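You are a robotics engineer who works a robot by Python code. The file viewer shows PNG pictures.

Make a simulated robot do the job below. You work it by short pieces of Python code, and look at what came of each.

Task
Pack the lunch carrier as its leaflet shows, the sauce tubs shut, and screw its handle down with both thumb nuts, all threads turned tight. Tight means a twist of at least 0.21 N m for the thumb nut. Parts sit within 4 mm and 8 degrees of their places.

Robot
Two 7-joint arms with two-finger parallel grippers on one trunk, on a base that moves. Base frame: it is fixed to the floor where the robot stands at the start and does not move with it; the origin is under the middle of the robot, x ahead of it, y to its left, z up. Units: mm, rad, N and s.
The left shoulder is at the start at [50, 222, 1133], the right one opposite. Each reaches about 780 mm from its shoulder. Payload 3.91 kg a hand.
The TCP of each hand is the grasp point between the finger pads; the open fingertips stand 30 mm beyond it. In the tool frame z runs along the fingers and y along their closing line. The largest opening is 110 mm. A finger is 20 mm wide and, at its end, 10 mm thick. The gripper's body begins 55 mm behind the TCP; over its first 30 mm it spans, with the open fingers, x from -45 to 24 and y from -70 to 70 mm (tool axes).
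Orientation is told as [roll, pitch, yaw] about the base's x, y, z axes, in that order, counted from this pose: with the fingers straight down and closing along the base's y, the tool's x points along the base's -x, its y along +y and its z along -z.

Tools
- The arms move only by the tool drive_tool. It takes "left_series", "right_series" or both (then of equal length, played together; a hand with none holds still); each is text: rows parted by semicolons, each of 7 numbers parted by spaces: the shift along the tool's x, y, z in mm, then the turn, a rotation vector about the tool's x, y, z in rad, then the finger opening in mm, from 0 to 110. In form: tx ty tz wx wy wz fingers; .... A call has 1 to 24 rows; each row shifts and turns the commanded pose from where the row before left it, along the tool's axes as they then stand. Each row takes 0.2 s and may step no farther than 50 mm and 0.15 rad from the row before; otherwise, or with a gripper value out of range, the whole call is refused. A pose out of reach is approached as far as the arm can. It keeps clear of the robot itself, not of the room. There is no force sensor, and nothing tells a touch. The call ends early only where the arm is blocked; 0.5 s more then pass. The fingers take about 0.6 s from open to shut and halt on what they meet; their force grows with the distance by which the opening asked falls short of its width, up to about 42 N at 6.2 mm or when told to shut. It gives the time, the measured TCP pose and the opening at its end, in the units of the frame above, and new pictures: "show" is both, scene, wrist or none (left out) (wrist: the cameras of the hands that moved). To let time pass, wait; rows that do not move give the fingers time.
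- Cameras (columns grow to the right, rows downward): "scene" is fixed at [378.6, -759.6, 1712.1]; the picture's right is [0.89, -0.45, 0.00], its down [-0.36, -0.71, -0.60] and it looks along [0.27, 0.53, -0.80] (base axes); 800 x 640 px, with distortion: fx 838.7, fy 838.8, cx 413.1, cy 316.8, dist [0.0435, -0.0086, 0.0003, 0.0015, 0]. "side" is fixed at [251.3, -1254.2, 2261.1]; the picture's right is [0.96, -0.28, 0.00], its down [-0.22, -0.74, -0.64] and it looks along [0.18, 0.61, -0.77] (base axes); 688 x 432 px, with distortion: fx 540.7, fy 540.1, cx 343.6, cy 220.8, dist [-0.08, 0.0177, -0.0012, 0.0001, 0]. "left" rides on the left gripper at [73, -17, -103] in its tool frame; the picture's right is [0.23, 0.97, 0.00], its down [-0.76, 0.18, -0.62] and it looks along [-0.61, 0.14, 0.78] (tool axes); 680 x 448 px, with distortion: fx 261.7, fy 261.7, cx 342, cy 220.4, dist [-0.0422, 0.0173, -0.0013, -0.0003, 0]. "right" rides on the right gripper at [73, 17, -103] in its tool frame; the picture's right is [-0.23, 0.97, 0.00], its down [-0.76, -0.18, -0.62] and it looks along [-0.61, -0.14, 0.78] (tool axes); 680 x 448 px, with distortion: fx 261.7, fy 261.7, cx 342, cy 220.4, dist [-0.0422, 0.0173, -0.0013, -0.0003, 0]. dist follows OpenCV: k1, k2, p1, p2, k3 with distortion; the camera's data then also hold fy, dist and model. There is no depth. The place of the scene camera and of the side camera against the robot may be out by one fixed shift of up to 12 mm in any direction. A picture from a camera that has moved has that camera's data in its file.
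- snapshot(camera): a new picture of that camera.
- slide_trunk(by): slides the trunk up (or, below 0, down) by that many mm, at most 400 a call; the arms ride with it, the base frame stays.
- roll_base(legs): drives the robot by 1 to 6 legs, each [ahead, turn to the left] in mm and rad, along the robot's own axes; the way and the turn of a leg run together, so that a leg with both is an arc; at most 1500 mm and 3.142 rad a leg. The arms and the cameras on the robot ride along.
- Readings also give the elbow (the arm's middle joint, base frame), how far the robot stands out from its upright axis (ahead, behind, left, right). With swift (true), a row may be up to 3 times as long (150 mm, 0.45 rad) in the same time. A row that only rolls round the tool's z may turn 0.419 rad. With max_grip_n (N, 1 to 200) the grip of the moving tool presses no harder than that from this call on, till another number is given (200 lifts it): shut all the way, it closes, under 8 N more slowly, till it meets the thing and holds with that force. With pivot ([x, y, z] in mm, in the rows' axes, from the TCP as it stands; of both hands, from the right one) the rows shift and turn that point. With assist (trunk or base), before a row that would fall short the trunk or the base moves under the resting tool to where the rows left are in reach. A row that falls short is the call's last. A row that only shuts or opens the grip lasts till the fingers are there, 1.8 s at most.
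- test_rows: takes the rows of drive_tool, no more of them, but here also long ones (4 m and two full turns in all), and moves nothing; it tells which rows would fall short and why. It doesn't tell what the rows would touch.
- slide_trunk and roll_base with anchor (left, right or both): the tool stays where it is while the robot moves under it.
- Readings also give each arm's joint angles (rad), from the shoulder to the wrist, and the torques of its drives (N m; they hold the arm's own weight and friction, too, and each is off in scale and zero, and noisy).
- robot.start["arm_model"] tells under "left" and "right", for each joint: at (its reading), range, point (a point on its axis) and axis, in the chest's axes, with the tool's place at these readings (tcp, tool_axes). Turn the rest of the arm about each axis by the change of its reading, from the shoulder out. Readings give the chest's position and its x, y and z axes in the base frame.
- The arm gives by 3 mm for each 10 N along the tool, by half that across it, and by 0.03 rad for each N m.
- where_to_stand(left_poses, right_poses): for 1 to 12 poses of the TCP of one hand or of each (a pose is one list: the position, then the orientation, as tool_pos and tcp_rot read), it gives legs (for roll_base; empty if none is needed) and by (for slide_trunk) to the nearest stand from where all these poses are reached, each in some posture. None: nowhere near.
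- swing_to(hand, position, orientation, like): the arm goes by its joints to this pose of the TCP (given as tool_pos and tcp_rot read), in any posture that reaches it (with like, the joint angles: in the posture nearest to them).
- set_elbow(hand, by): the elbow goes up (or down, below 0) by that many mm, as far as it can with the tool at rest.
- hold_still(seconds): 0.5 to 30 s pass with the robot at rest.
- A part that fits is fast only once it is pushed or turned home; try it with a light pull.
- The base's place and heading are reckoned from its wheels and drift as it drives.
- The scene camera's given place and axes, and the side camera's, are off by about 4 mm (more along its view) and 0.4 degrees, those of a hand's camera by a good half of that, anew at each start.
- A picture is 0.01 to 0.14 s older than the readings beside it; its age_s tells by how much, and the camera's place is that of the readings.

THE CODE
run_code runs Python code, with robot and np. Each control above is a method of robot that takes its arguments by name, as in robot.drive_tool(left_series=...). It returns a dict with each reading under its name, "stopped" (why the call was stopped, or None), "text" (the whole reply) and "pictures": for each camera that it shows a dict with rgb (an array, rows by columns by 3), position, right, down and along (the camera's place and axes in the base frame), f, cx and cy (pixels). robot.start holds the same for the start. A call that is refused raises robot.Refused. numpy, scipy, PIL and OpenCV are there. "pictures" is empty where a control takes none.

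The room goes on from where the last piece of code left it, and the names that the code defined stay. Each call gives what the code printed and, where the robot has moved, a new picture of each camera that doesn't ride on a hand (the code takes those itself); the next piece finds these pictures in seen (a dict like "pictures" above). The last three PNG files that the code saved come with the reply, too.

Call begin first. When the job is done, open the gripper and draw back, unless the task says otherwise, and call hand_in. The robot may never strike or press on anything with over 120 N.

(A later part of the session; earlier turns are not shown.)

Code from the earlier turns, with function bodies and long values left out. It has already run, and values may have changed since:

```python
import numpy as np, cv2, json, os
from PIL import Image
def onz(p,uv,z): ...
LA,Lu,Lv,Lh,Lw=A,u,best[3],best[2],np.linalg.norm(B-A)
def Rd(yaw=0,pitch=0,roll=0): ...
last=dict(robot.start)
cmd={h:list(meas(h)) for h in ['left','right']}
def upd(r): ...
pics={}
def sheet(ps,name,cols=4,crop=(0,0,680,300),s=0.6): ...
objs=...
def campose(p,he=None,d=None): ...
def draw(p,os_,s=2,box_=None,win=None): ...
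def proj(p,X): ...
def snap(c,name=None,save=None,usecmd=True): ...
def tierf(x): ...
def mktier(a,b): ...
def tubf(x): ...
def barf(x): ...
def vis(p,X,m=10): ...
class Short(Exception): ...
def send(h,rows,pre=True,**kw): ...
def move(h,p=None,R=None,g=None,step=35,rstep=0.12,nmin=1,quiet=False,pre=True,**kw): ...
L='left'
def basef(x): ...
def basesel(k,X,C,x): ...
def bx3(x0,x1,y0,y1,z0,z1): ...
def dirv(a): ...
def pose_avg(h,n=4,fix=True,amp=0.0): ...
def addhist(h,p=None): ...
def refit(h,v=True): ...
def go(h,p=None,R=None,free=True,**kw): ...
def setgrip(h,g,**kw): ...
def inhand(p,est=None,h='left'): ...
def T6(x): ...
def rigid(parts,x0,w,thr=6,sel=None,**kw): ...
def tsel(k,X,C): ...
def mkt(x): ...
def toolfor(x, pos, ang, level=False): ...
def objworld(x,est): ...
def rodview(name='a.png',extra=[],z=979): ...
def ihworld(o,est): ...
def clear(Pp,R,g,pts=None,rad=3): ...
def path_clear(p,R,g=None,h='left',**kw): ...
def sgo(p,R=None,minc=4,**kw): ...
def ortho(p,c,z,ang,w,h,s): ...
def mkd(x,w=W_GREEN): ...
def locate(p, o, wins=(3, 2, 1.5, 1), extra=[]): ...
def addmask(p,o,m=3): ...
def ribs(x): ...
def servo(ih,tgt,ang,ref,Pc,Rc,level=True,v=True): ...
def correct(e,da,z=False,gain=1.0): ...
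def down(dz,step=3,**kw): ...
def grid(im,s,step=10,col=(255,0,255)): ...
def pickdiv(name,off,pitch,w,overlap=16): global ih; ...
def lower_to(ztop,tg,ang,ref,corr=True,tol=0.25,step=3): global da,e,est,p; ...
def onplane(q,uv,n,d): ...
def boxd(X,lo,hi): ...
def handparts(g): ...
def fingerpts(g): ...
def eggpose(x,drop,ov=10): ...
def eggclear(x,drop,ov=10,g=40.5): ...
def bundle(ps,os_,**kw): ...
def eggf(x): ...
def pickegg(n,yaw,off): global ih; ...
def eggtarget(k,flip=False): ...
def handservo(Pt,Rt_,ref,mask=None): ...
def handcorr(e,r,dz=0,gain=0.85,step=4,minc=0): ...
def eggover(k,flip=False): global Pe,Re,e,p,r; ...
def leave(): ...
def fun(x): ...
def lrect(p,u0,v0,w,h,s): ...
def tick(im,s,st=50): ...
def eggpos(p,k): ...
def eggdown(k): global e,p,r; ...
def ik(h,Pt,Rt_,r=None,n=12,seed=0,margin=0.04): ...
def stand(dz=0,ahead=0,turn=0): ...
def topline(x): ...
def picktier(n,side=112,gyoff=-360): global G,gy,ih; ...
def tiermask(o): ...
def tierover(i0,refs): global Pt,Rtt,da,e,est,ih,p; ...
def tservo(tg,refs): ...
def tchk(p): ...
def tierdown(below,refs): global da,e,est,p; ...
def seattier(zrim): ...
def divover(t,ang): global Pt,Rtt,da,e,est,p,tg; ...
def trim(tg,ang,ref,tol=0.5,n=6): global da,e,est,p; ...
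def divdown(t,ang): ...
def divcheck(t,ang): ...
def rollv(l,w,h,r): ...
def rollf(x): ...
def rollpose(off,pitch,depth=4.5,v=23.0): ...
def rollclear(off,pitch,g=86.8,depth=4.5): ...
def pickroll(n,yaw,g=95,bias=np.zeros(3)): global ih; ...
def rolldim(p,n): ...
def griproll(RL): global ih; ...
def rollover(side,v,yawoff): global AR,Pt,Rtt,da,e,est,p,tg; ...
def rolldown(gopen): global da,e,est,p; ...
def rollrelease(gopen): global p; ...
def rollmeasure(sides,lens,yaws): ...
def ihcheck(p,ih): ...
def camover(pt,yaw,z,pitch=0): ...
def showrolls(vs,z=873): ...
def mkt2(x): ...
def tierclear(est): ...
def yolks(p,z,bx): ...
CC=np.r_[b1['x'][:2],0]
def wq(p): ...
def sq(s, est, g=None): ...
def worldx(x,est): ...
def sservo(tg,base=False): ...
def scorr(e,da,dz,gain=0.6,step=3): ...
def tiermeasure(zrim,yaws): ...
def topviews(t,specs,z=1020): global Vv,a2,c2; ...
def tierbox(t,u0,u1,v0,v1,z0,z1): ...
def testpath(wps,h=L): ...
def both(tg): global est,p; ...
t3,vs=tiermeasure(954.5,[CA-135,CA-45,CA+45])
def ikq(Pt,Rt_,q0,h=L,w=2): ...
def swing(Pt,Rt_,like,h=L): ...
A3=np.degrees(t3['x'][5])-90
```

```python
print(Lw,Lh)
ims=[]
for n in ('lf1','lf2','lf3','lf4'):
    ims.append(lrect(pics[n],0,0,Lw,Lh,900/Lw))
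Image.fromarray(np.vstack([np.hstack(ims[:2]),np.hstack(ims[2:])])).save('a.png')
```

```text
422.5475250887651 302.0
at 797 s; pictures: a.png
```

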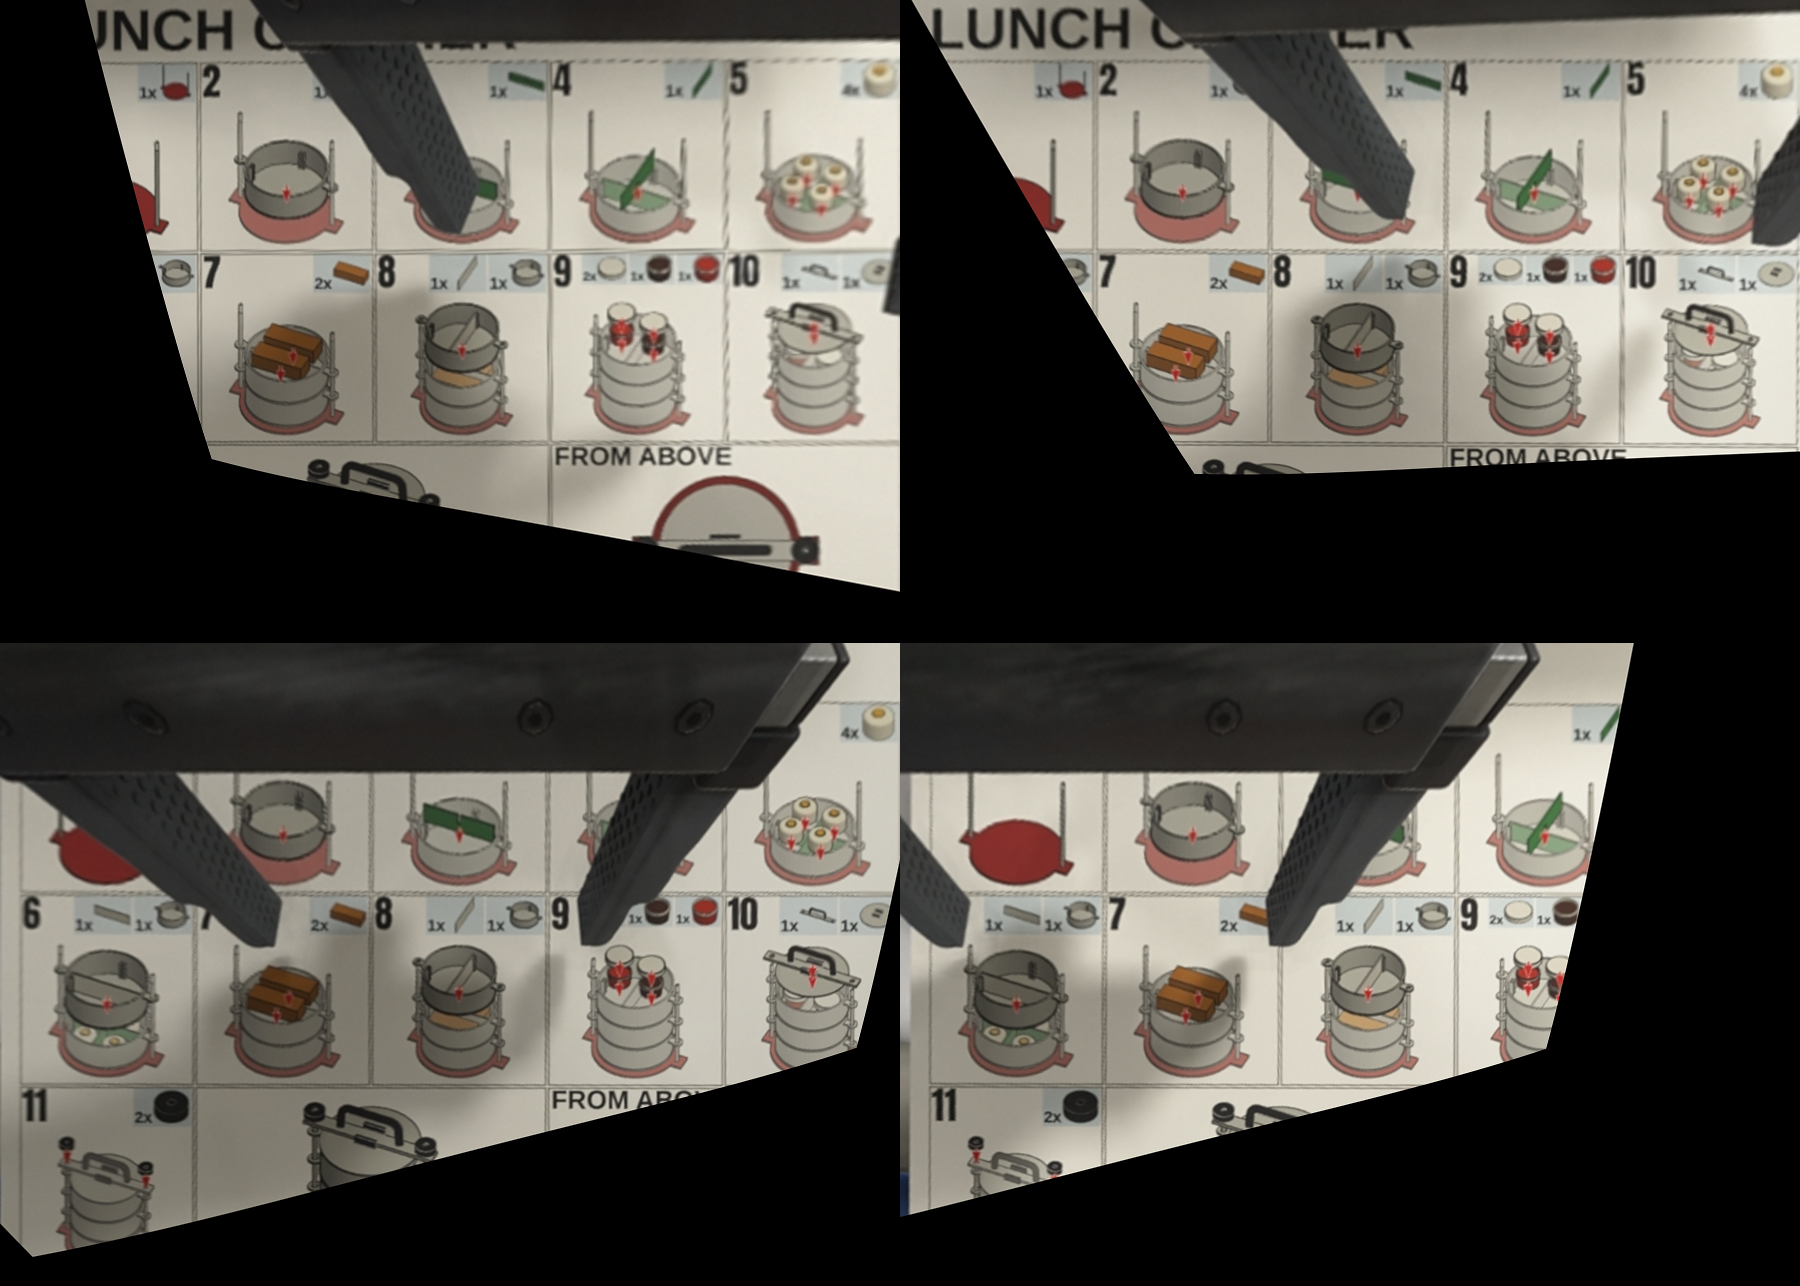

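```python
Image.fromarray(np.hstack([lrect(pics[n],256,115,170,95,5.6) for n in('lf1','lf2')])).save('a.png')
print(objs.keys())
TR=np.array([764.1,351.7,825]);TBn=np.array([411.6,115.2,825])
def bestviews(X,n=3):
    c=[]
    for k,q in pics.items():
        if 'hand' in q and 'est' in q and 'mask' in q:
            try:
                u=proj(q,X)[0];C=campose(q)[0]
                if vis(q,X) and 25<u[0]<655 and 25<u[1]<420 and not q['mask'][int(u[1]),int(u[0])]: c.append((np.linalg.norm(C-X),k,u))
            except Exception: pass
    c.sort(key=lambda a:a[0]);return c[:n]
ims=[]
for X in (TR,TBn,np.array([453,-158,810.])):
    row=[]
    for d_,k,u in bestviews(X,4):
        r_=int(261*38/d_)+1;u=u.astype(int);im=cv2.getRectSubPix(pics[k]['rgb'],(2*r_,2*r_),(float(u[0]),float(u[1])));row.append(cv2.resize(im,(450,450),interpolation=cv2.INTER_CUBIC));print(k,round(d_))
    while len(row)<4: row.append(np.zeros((450,450,3),np.uint8))
    ims.append(np.hstack(row))
Image.fromarray(np.vstack(ims)).save('b.png')
```

```text
dict_keys(['w1', 'w2', 'g2', 'g1', 'cap1', 'cap2', 'nut2', 'nut1', 'base', 'T1', 'T2', 'T3', 'e0', 'e1', 'e2', 'e3', 'red', 'brown', 'lid', 'bar', 'r1', 'r2'])
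t1 249
g2 285
g0 285
c5 537
t5 255
t6 304
c1 366
c17 394
s3 226
c2 283
c8 290
c10 305
at 797 s; pictures: a.png, b.png
```

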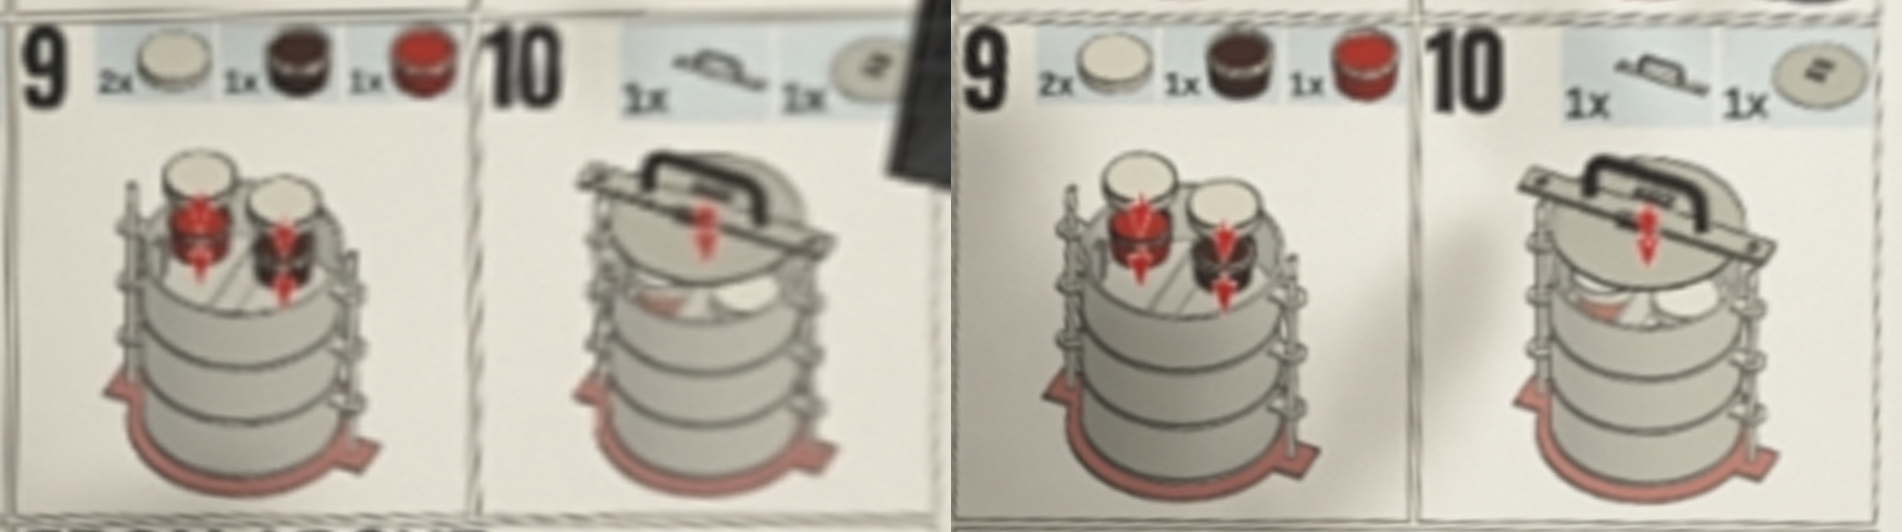

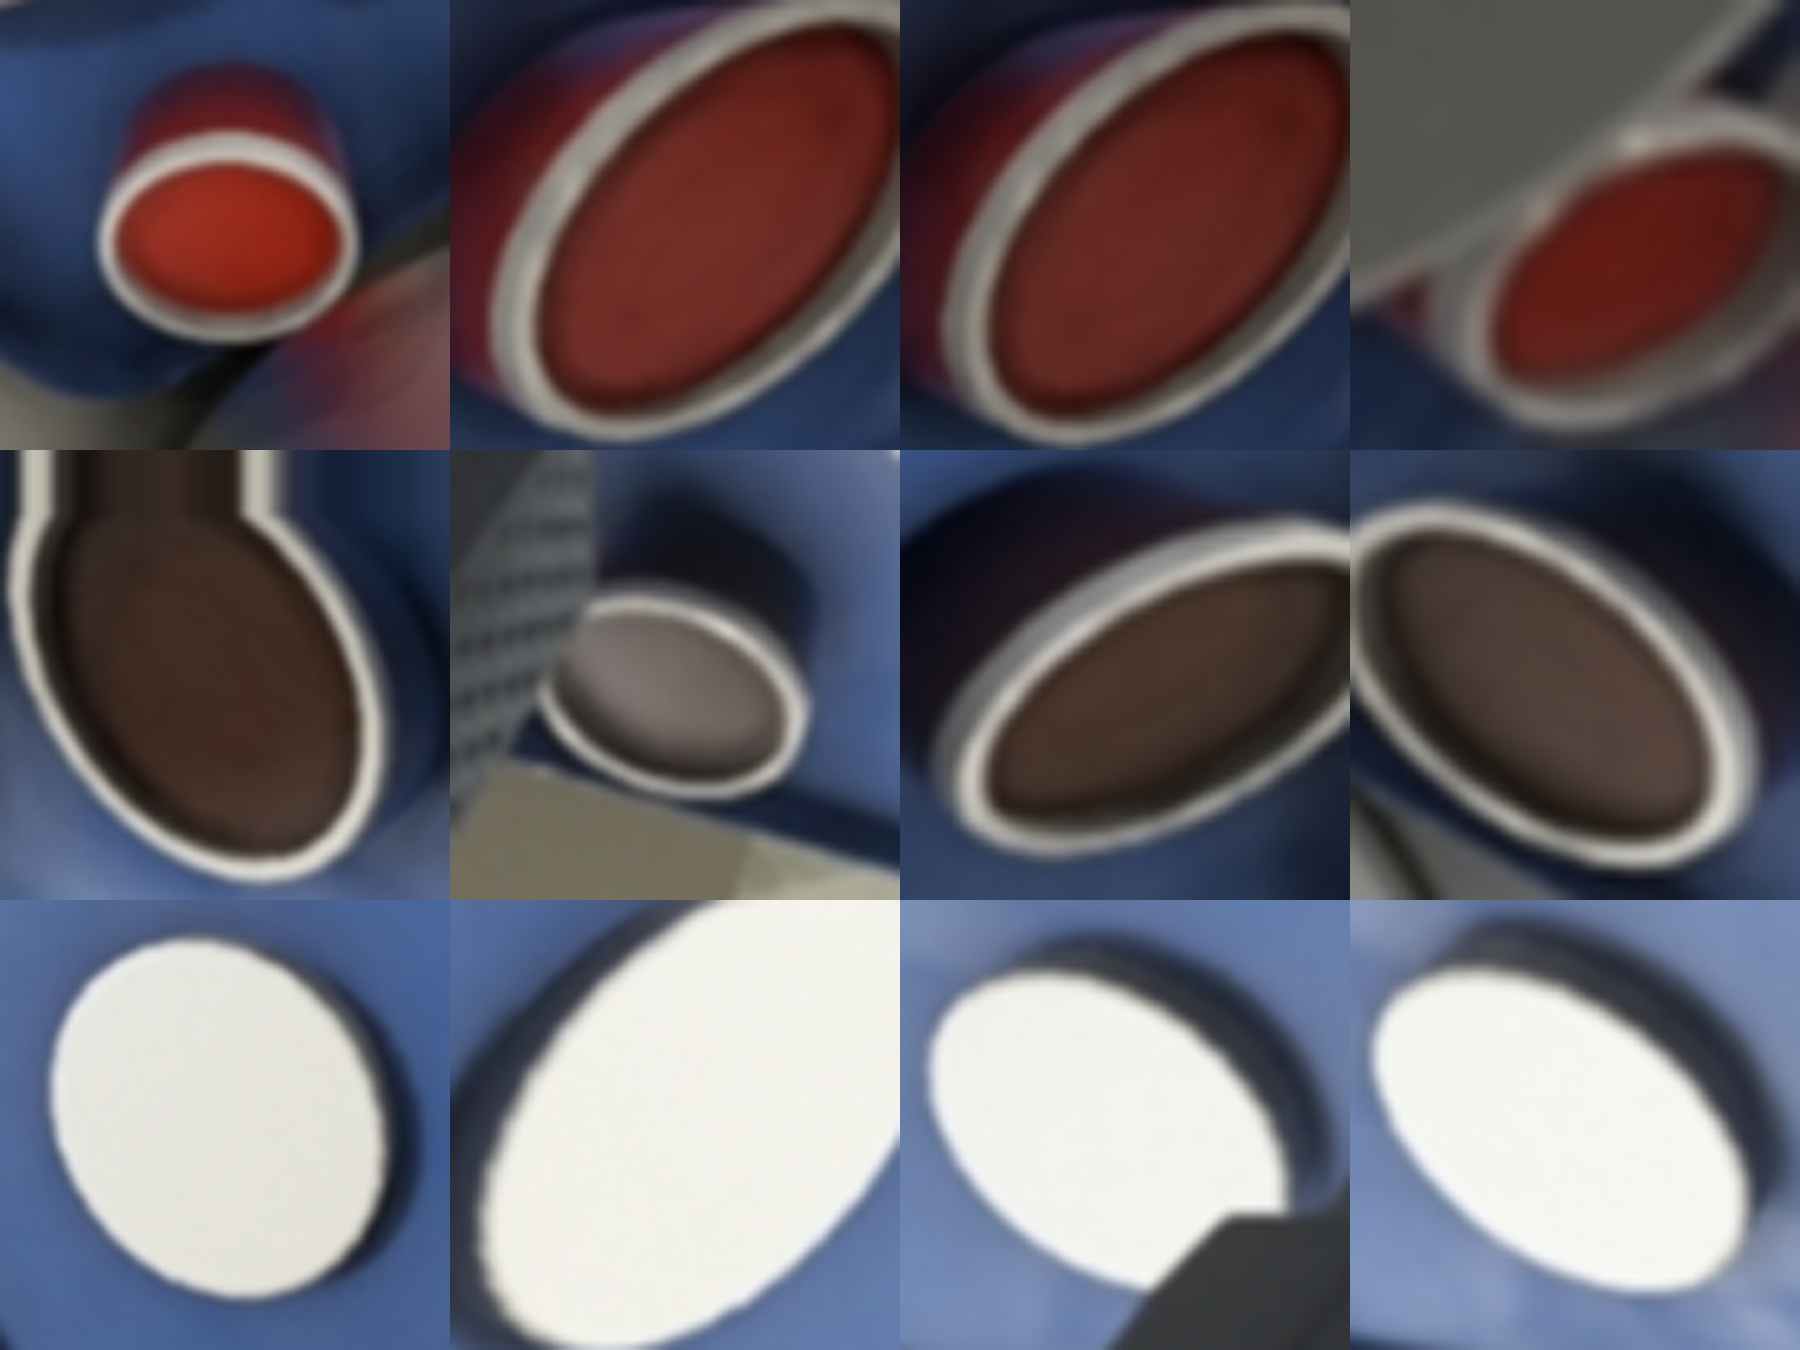

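```python
print(objs['red'],objs['brown'])
Rr=Rd(-140,28)
def tubpose(c,R_,depth=18): return np.array([c[0],c[1],829.0])-depth*R_[:,2]
Pg=tubpose(objs['red']['x'],Rr);print(Pg)
print(testpath([([640,-100,1030],Rd(-170)),([680,150,940],Rr),(Pg+[0,0,50],Rr),(Pg,Rr)]))
sgo(CC+[0,0,1030],quiet=True)
go(L,[640,-100,1030],Rd(-170),quiet=True,g=66)
go(L,[680,150,940],Rr);print(last['left_elbow'])
go(L,Pg+[0,0,50],Rr,step=25);print(last['left_elbow'])
p=snap(L,'tr1');o=objs['red'];o2=dict(o);o2['x']=o['x'].copy();o2['fix']=[2,3,4];bundle([p],[o2],wins=(4,2,1.5),poses=False);print(o2['x']-o['x'])
Image.fromarray(draw(p,[o2],s=5,box_=(200,60,480,260))).save('a.png')
```

```text
{'x': array([764.09, 351.73, 830.76,  21.61,  18.34]), 'f': <function tubf at 0x7f8563706ac0>, 'w': [(1, 1, 0), (0, -1, 0)], 'thr': 12, 'rng': 230} {'x': array([411.6 , 115.24, 831.08,  21.14,  18.7 ]), 'f': <function tubf at 0x7f8563706ac0>, 'w': [(1, 1, 0), (0, -1, 0)], 'thr': 12, 'rng': 230}
[757.62 346.3  844.89]
every row is in reach
left t=802 pos [679.6 150.8 939.7] rpy [   0.29   28.02 -139.69] gap 66.1 err [-0.4  0.8 -0.3] rerr [-0.18 -0.18  0.18] q [ 1.4   2.51 -1.79  2.02  1.03 -1.16 -1.59] 
[383.0, 240.3, 1209.8]
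left t=804 pos [756.4 345.9 893.8] rpy [   0.17   27.9  -139.92] gap 66.1 err [-1.22 -0.4  -1.09] rerr [-0.18 -0.02  0.  ] q [ 1.51  2.33 -2.03  1.09  1.51 -0.76 -2.41] 
[427.8, 230.4, 1172.4]
n 144 median |r| 0.692 inl 0.47
[-0.85  0.37  0.    0.    0.  ]
at 804 s; pictures: scene, side, a.png
```

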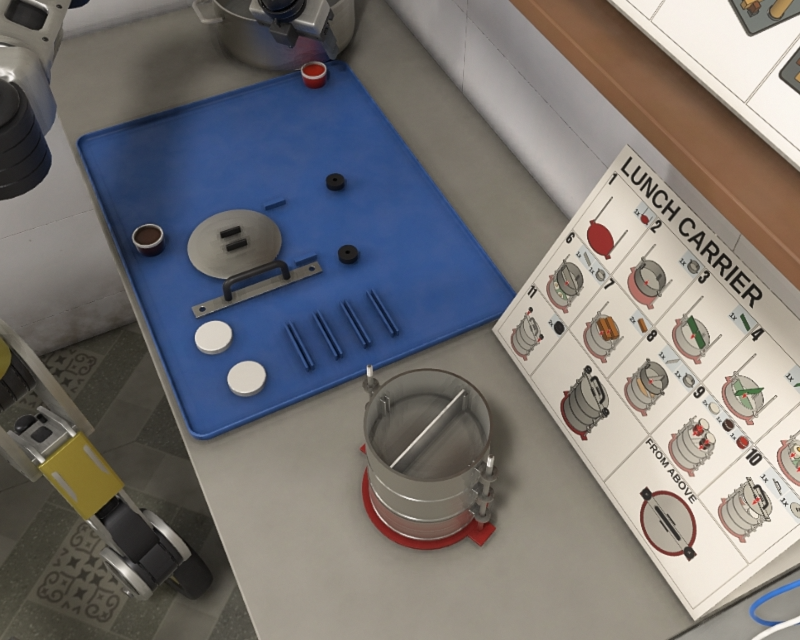

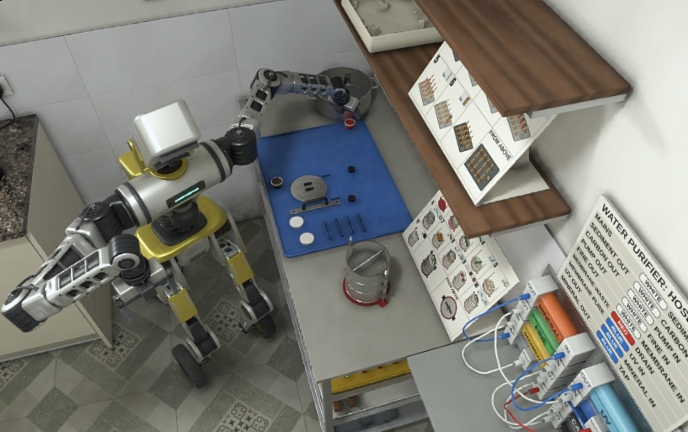

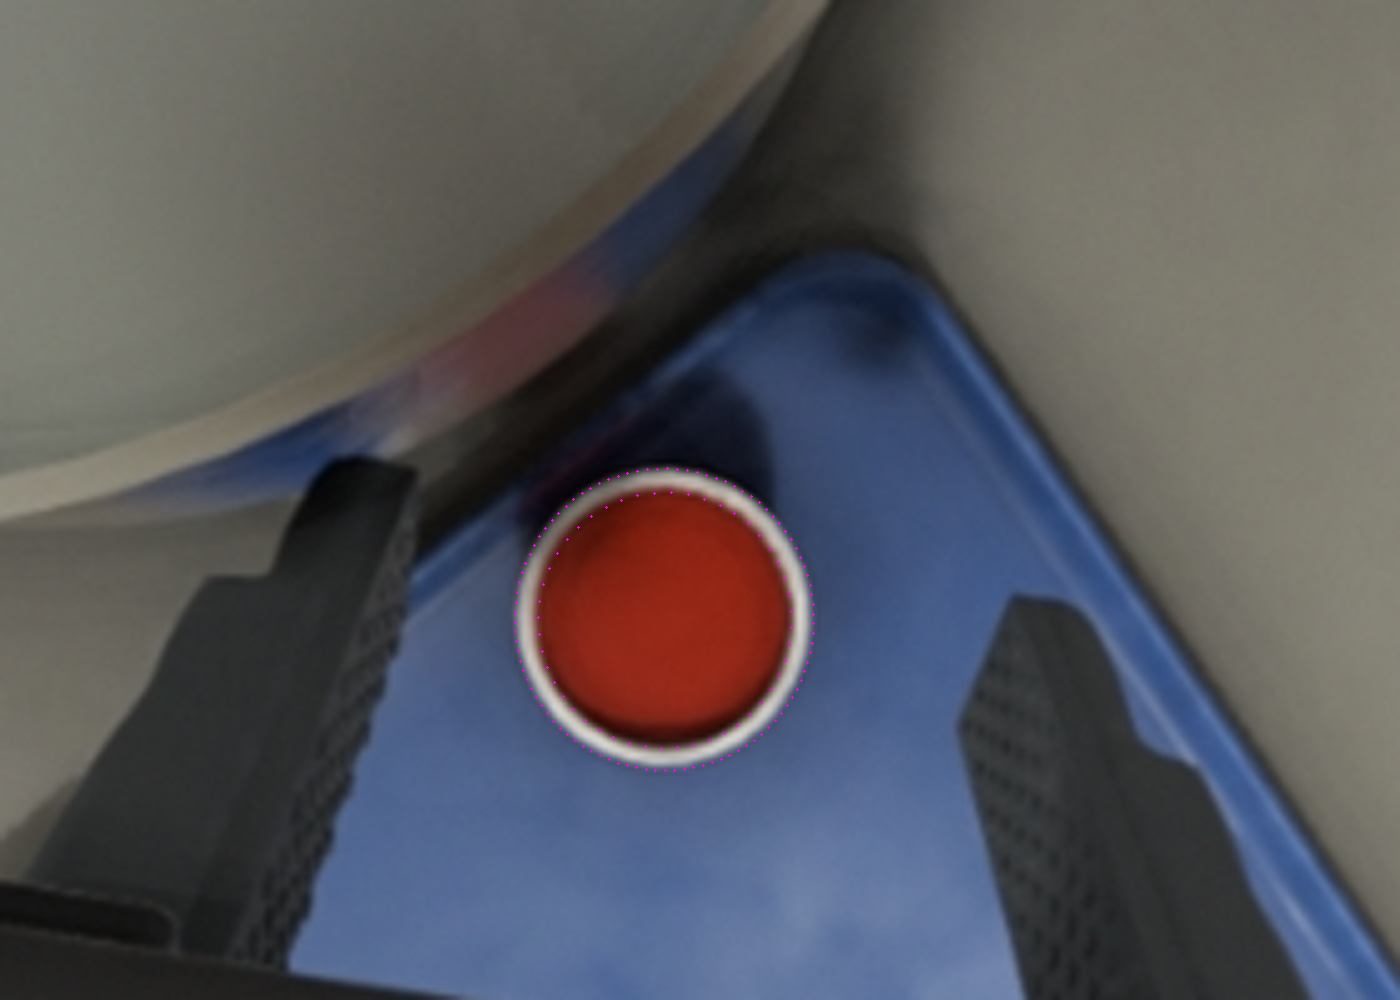

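```python
for z in (810,815,820): print(z,onz(p,[200+560/5,60+455/5],z),onz(p,[200+440/5,60+555/5],z))
Pg=tubpose(o2['x'],Rr,21.5)+(cmd[L][0]-p['est'][0])
setgrip(L,52)
go(L,Pg+[0,0,20],Rr,step=10,free=False,quiet=True)
p=snap(L);o3=dict(o2);o3['x']=o2['x'].copy();o3['x'][3]=21.2;bundle([p],[o3],wins=(3,1.5),poses=False);print(o3['x']-o2['x'])
Pg=tubpose(o3['x'],Rr,21.5)+(cmd[L][0]-p['est'][0])
go(L,Pg,Rr,step=5,free=False);ps=[snap(L)]
sheet([p]+ps,'a.png',cols=2,crop=(230,80,450,260),s=4)
```

```text
810 [767.15 380.02 810.  ] [742.9  379.93 810.  ]
815 [766.96 379.79 815.  ] [743.29 379.71 815.  ]
820 [766.78 379.57 820.  ] [743.68 379.49 820.  ]
gap 51.9 
n 182 median |r| 0.355 inl 0.76
[-0.29  1.11  0.   -0.41  0.  ]
left t=807 pos [755.1 346.8 848. ] rpy [   0.29   27.9  -139.92] gap 51.9 err [ 0.11 -0.56 -0.17] rerr [-0.26 -0.09 -0.05] q [ 1.64  2.3  -2.17  1.01  1.48 -0.68 -2.41]
at 807 s; pictures: scene, side, a.png
```

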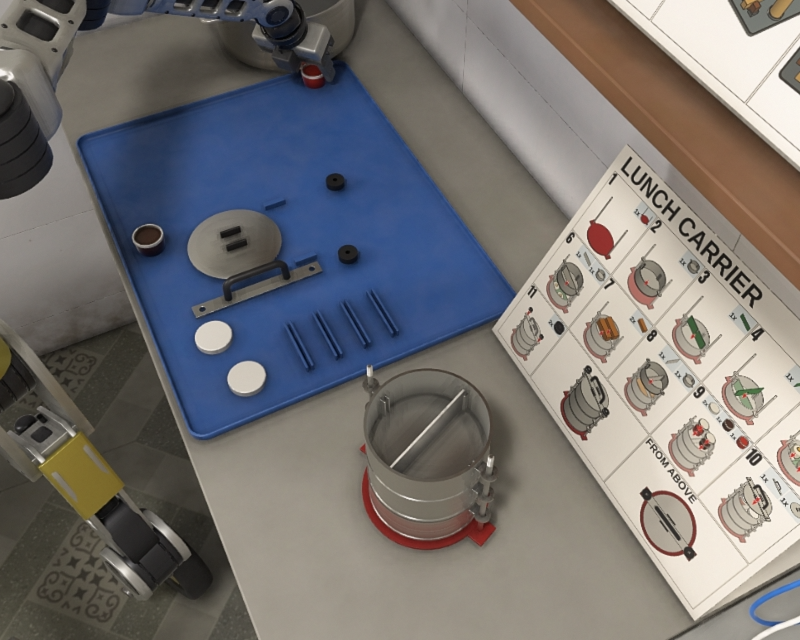

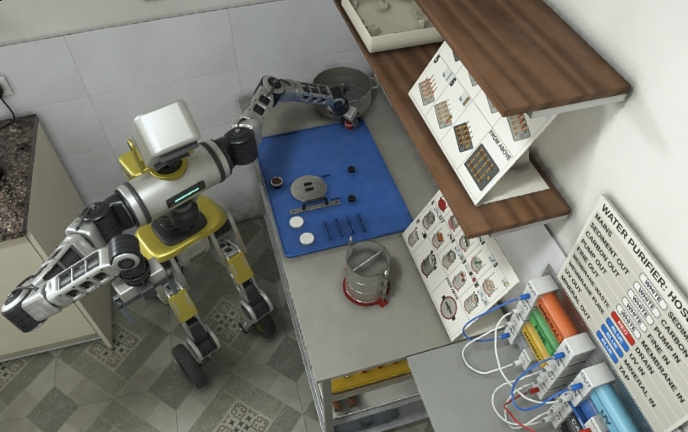

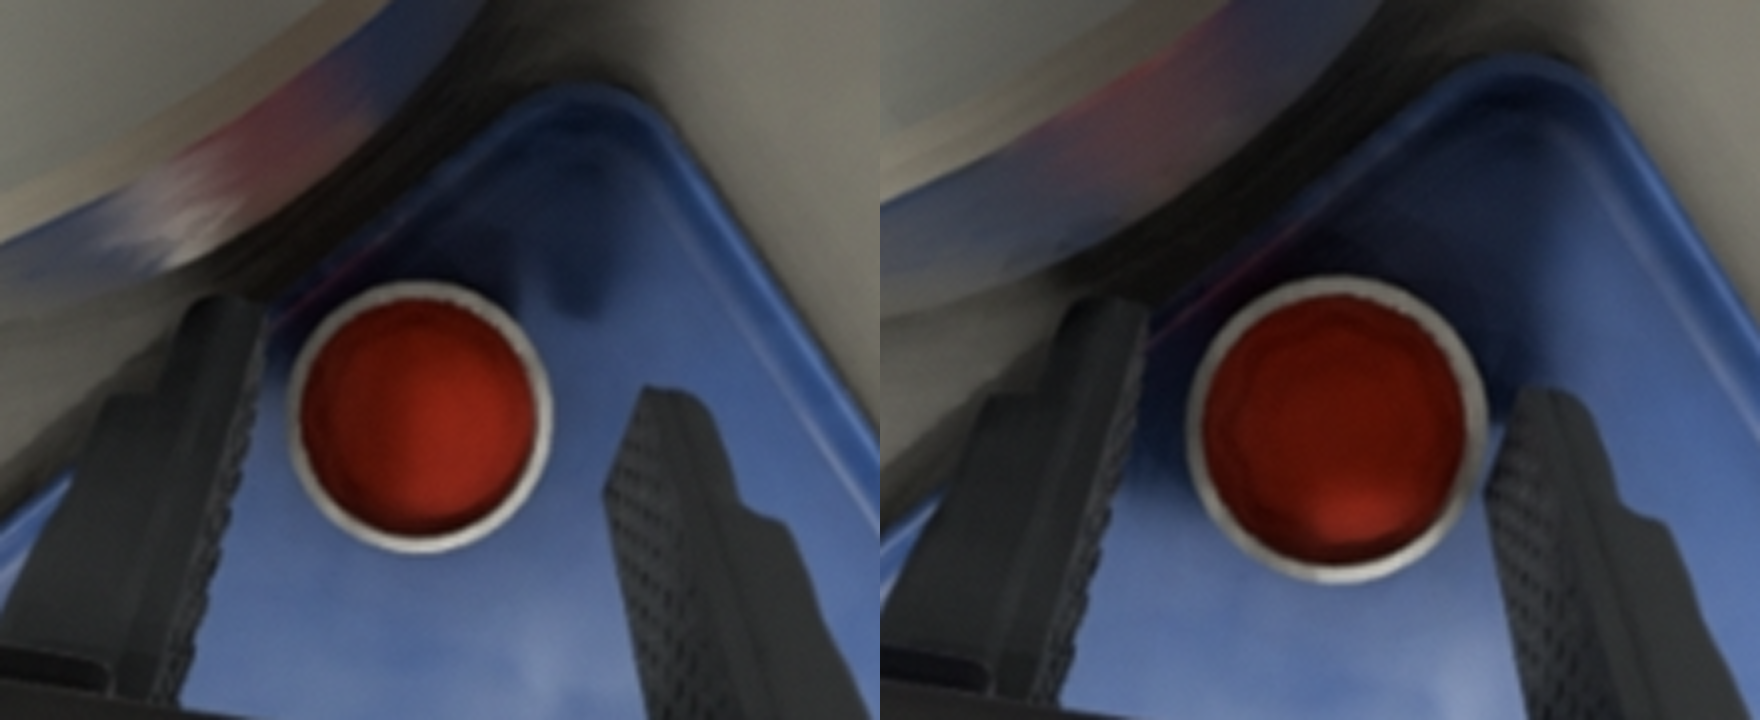

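```python
setgrip(L,37,max_grip_n=6);upd(robot.hold_still(seconds=0.8));print(last['left_finger_gap'])
ps=[snap(L)]
go(L,cmd[L][0]+[0,0,25],step=6,free=False,quiet=True);ps.append(snap(L));print(last['left_finger_gap'])
sheet(ps,'a.png',cols=2,crop=(230,80,450,260),s=4)
```

```text
gap 41.5 
41.3
41.3
at 810 s; pictures: scene, side, a.png
```

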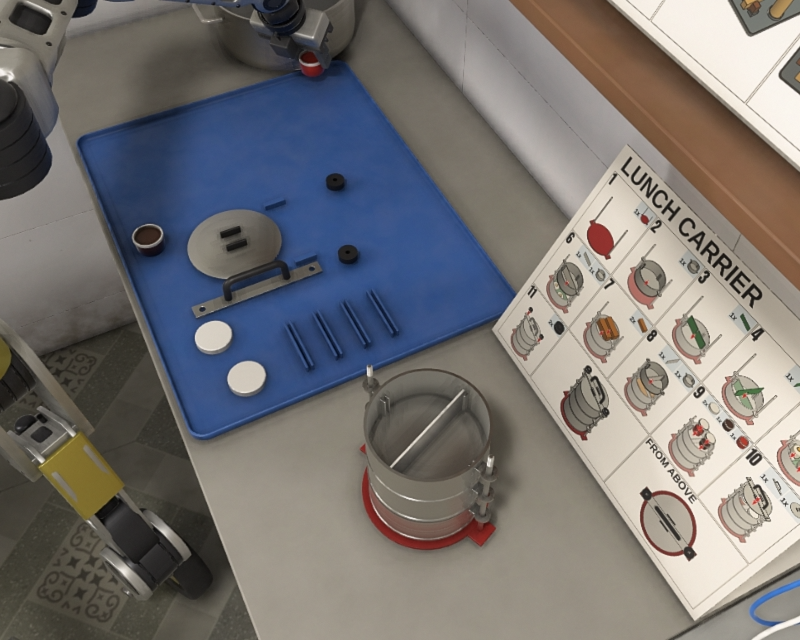

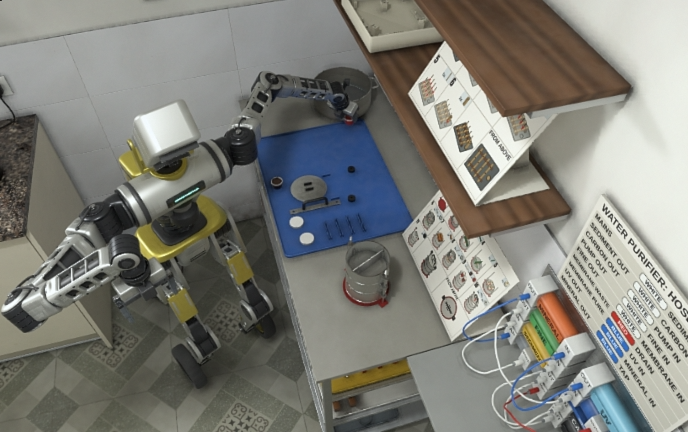

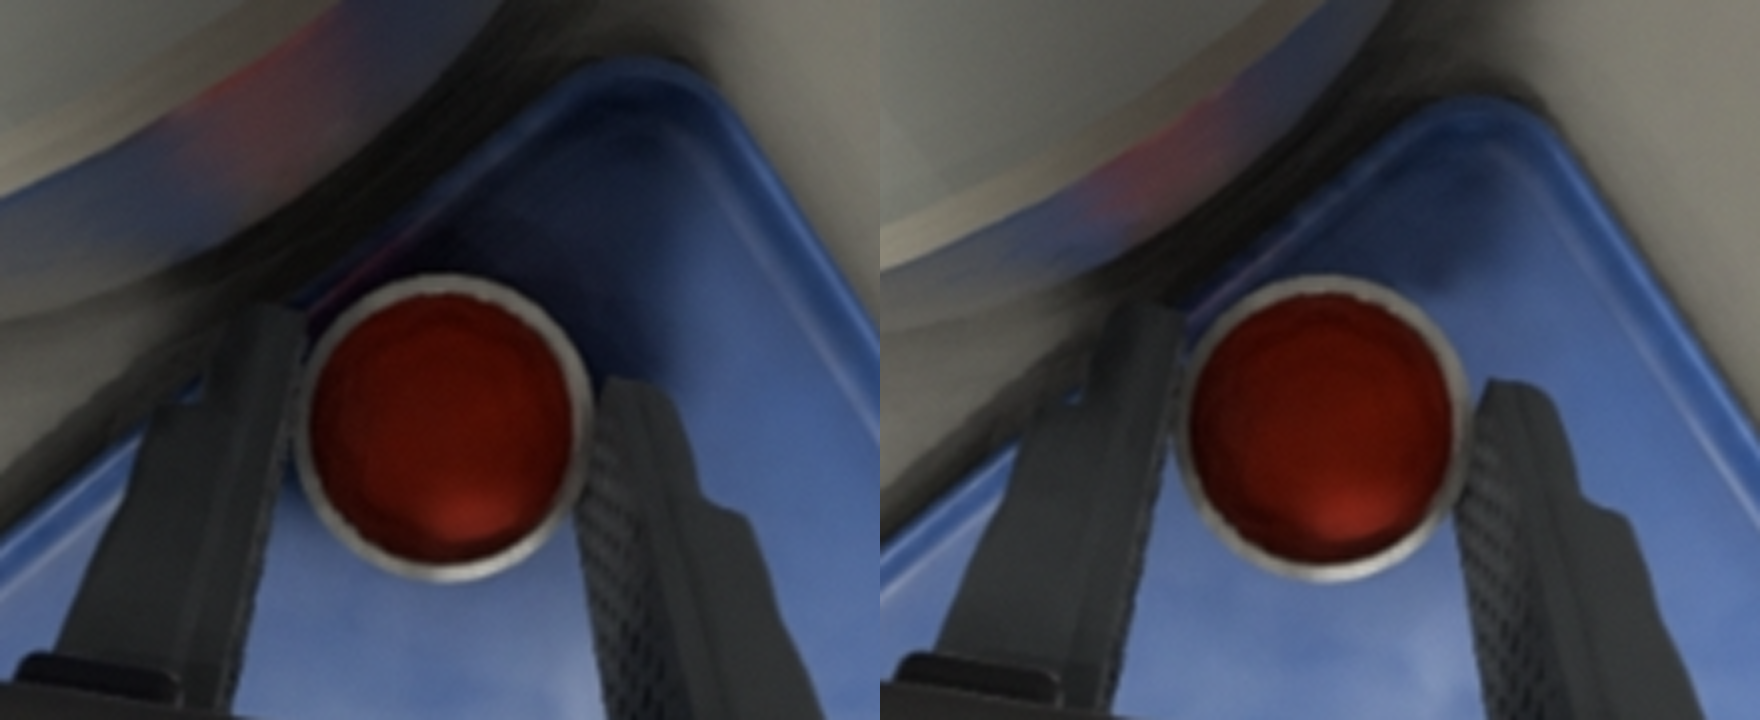

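```python
zpick=ps[0]['est'][0][2];print(zpick)
off=tubpose([0,0],Rr,21.5)*[1,1,0]
go(L,np.r_[750,300,885],step=12,free=False,quiet=True)
go(L,off+[745,-55,885],step=20,free=False)
def setdown(zt,over=0.8,first=3):
    for z in (zt+first,zt-over):
        q=snap(L);go(L,cmd[L][0]+[0,0,z-q['est'][0][2]],step=8 if z>zt else 1.5,free=False,quiet=True);q=snap(L);print('z',q['est'][0][2]-zt,'hand-cmd',q['est'][0]-cmd[L][0])
    return q
q=setdown(zpick,0.5)
setgrip(L,54,max_grip_n=6);upd(robot.hold_still(seconds=0.5));q2=snap(L)
go(L,cmd[L][0]+[0,0,40],step=8,quiet=True);q3=snap(L)
o=objs['red'];o['x']=np.array([745,-55,830.8,21.2,18.4]);o['fix']=[2,3,4];o.pop('rng',None);bundle([q3],[o],wins=(5,3,1.5),poses=False);print(o['x'])
sheet([q,q2,q3],'a.png',cols=3,crop=(230,80,450,260),s=3)
```

```text
848.0672389081982
left t=816 pos [735.  -62.1 885.2] rpy [   0.06   28.19 -140.03] gap 41.3 err [-2.27 -0.61  0.2 ] rerr [ 0.08 -0.18 -0.06] q [ 1.38  1.77 -1.82  1.82  1.02 -1.33 -1.08] 
z 2.191126964644127 hand-cmd [-0.7  -0.54 -0.31]
z -0.003453548467973633 hand-cmd [-0.68  0.04  0.18]
gap 54.0 
n 144 median |r| 0.277 inl 1.0
[744.72 -54.84 830.8   21.2   18.4 ]
at 820 s; pictures: scene, side, a.png
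```

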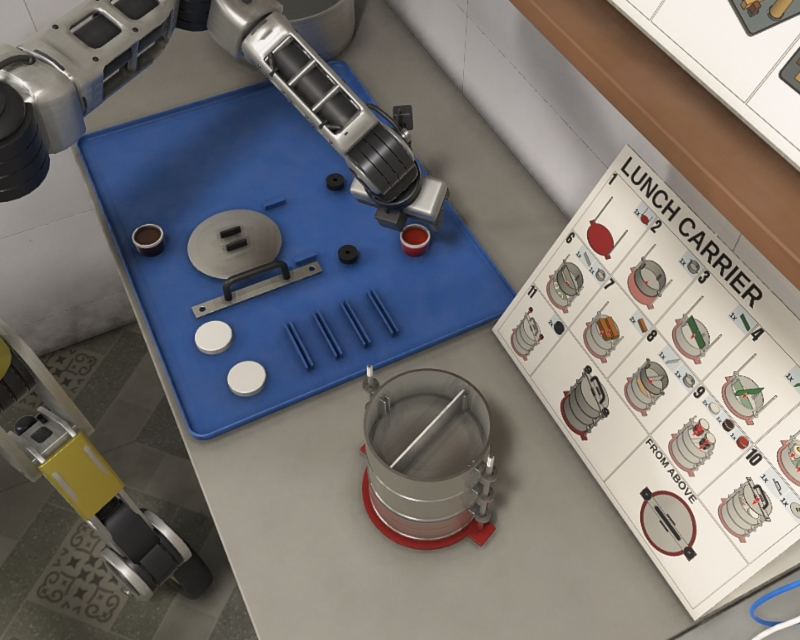

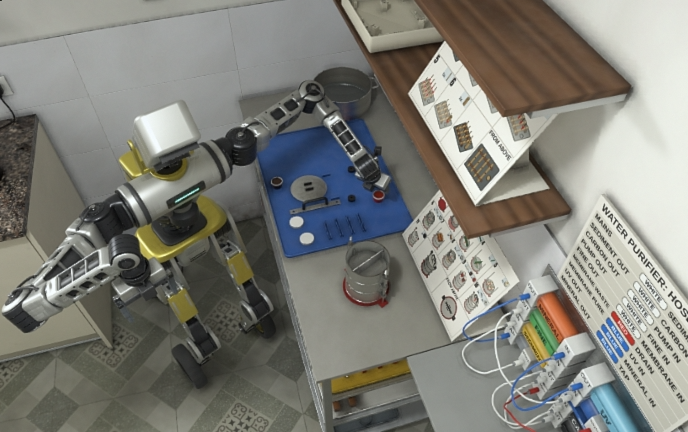

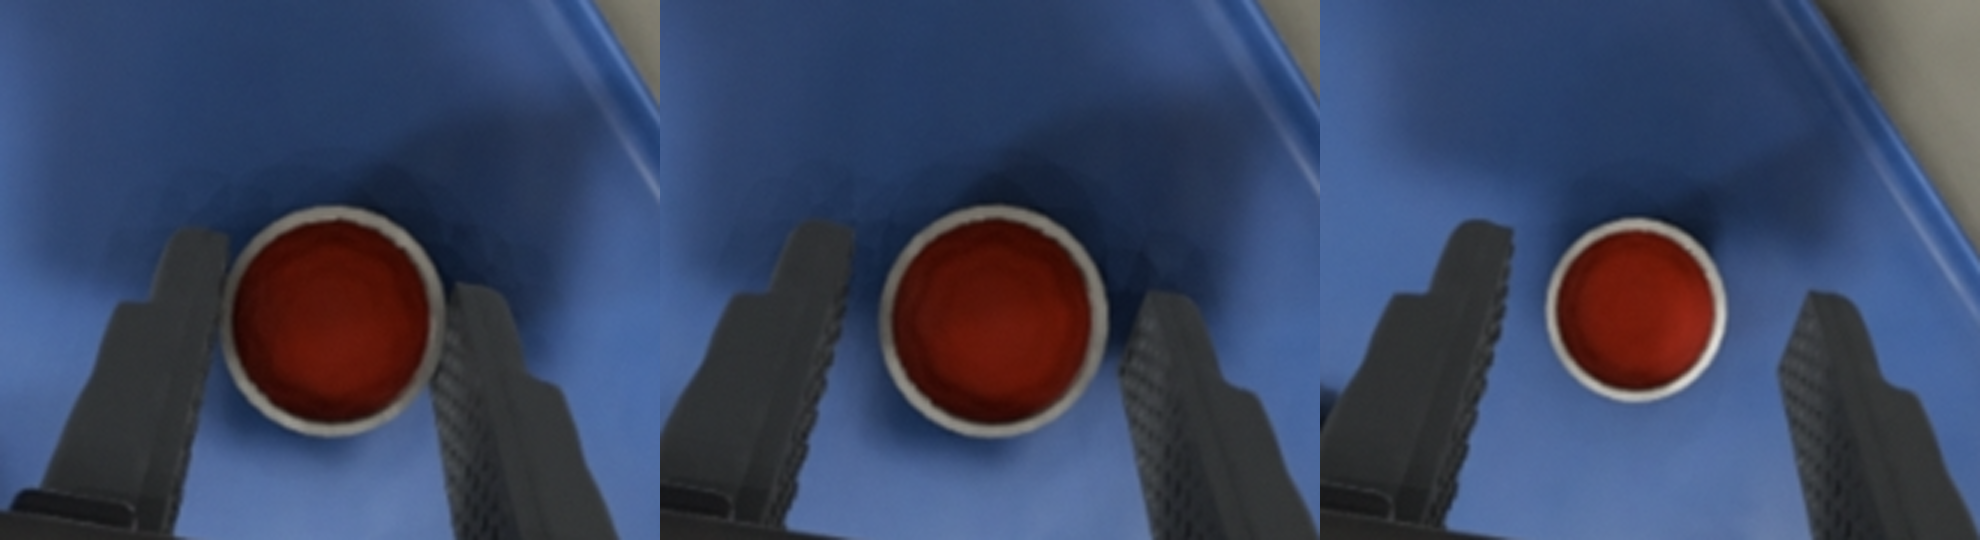

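```python
Rb=Rd(0,35);Pg=tubpose(objs['brown']['x'],Rb,20)
print(testpath([([680,60,950],Rd(-70,20)),([560,130,930],Rb),(Pg+[15,0,45],Rb),(Pg,Rb)]))
go(L,[680,60,950],Rd(-70,20),quiet=True,g=56)
go(L,[560,130,930],Rb);print(last['left_elbow'])
go(L,Pg+[15,0,45],Rb,step=20);print(last['left_elbow'])
p=snap(L);o=objs['brown'];o.pop('rng',None);o['fix']=[2,3,4];o['x'][2:]=[830.8,21.2,18.4];old=o['x'].copy();bundle([p],[o],wins=(4,2,1.5),poses=False);print(o['x']-old)
Image.fromarray(draw(p,[o],s=5,box_=(200,60,480,260))).save('a.png')
```

```text
every row is in reach
left t=826 pos [558.4 130.3 929.8] rpy [-0.06 35.07  0.17] gap 56.3 err [-1.6  0.3 -0.2] rerr [-0.05  0.06  0.2 ] q [ 1.3   2.35 -1.84  1.71  1.97 -1.65  0.39] 
[430.3, 221.4, 1218.5]
left t=828 pos [437.1 116.1 889.4] rpy [-0.06 35.12 -0.  ] gap 56.3 err [-0.97  0.86 -0.98] rerr [-0.05  0.12  0.03] q [ 0.98  2.45 -2.05  2.14  1.98 -1.14  0.44] 
[411.5, 210.1, 1279.0]
n 144 median |r| 0.186 inl 1.0
[0.46 0.78 0.   0.   0.  ]
at 828 s; pictures: scene, side, a.png
```

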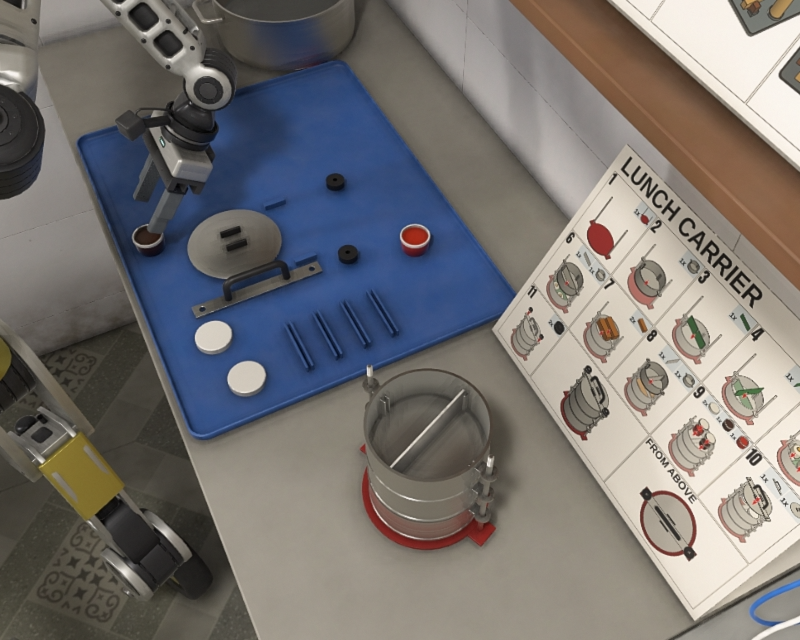

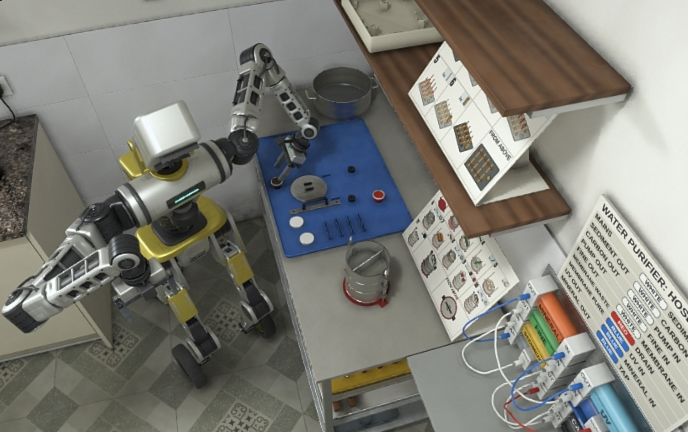

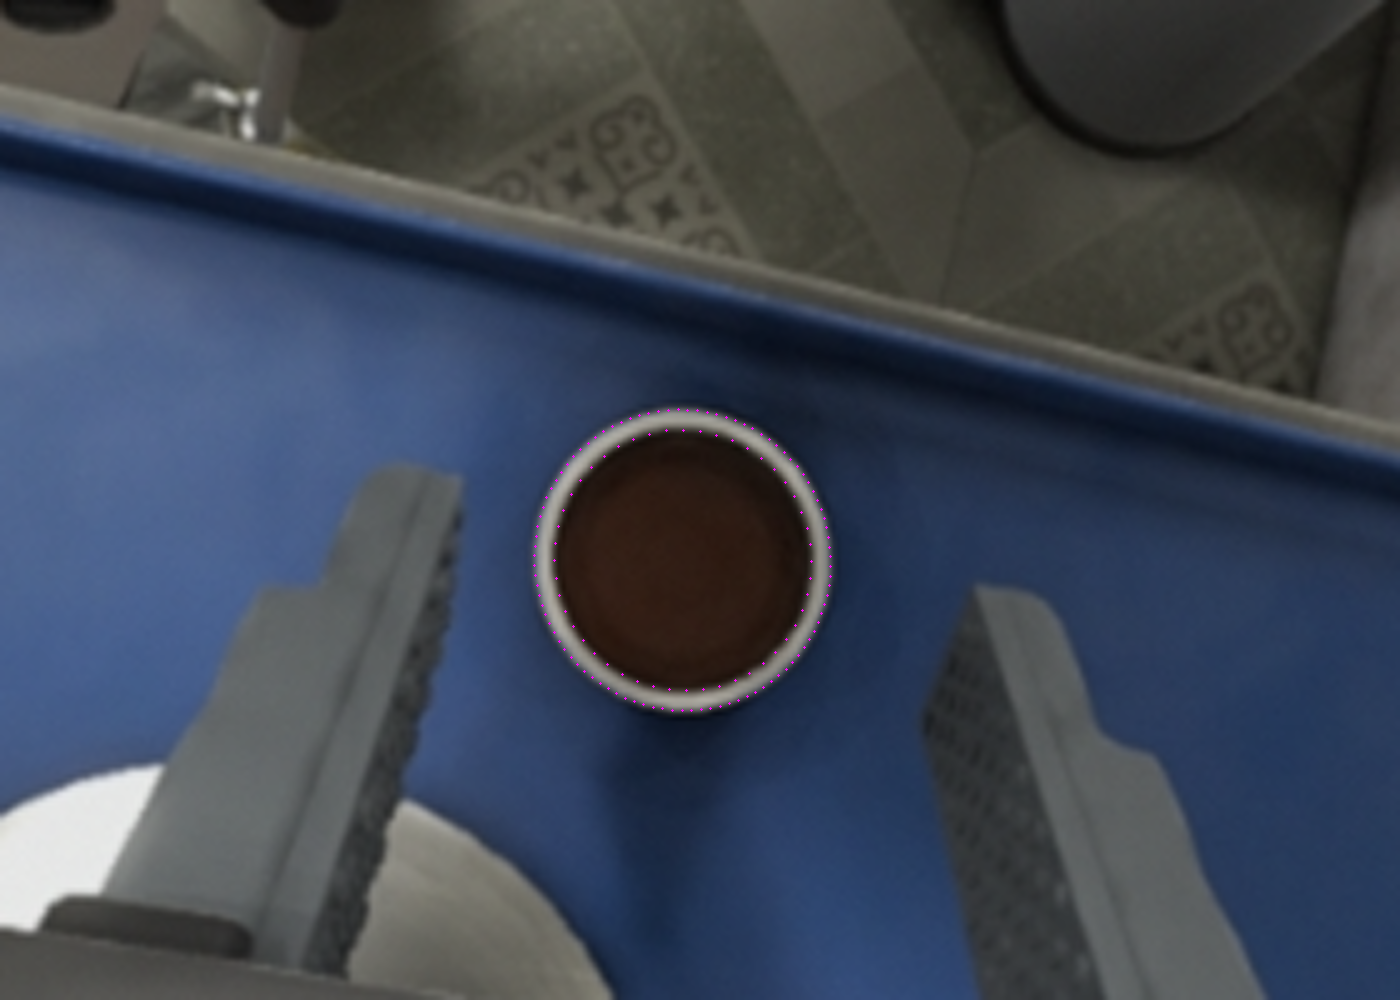

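```python
Pg=tubpose(o['x'],Rb,20)+(cmd[L][0]-p['est'][0])
go(L,Pg+[0,0,20],Rb,step=10,free=False,quiet=True)
p=snap(L);old=o['x'].copy();bundle([p],[o],wins=(3,1.5),poses=False);print(o['x']-old);assert np.abs(o['x']-old).max()<2.5
Pg=tubpose(o['x'],Rb,20)+(cmd[L][0]-p['est'][0])
go(L,Pg,Rb,step=5,free=False);ps=[snap(L)]
setgrip(L,37,max_grip_n=6);upd(robot.hold_still(seconds=0.8));print(last['left_finger_gap']);assert 39.5<last['left_finger_gap']<44
ps.append(snap(L));zpick=ps[-1]['est'][0][2]
go(L,cmd[L][0]+[8,0,35],step=7,free=False,quiet=True);ps.append(snap(L));print(last['left_finger_gap'])
sheet(ps,'a.png',cols=3,crop=(230,80,450,260),s=3)
```

```text
n 192 median |r| 0.341 inl 0.97
[-0.13 -0.33  0.    0.    0.  ]
left t=830 pos [424.2 115.5 846.2] rpy [-0.06 35.12 -0.11] gap 56.3 err [0.61 0.17 0.16] rerr [-0.05  0.12 -0.08] q [ 0.95  2.29 -2.2   2.1   1.98 -0.92  0.43] 
gap 41.7 
41.7
41.7
at 833 s; pictures: scene, side, a.png
```

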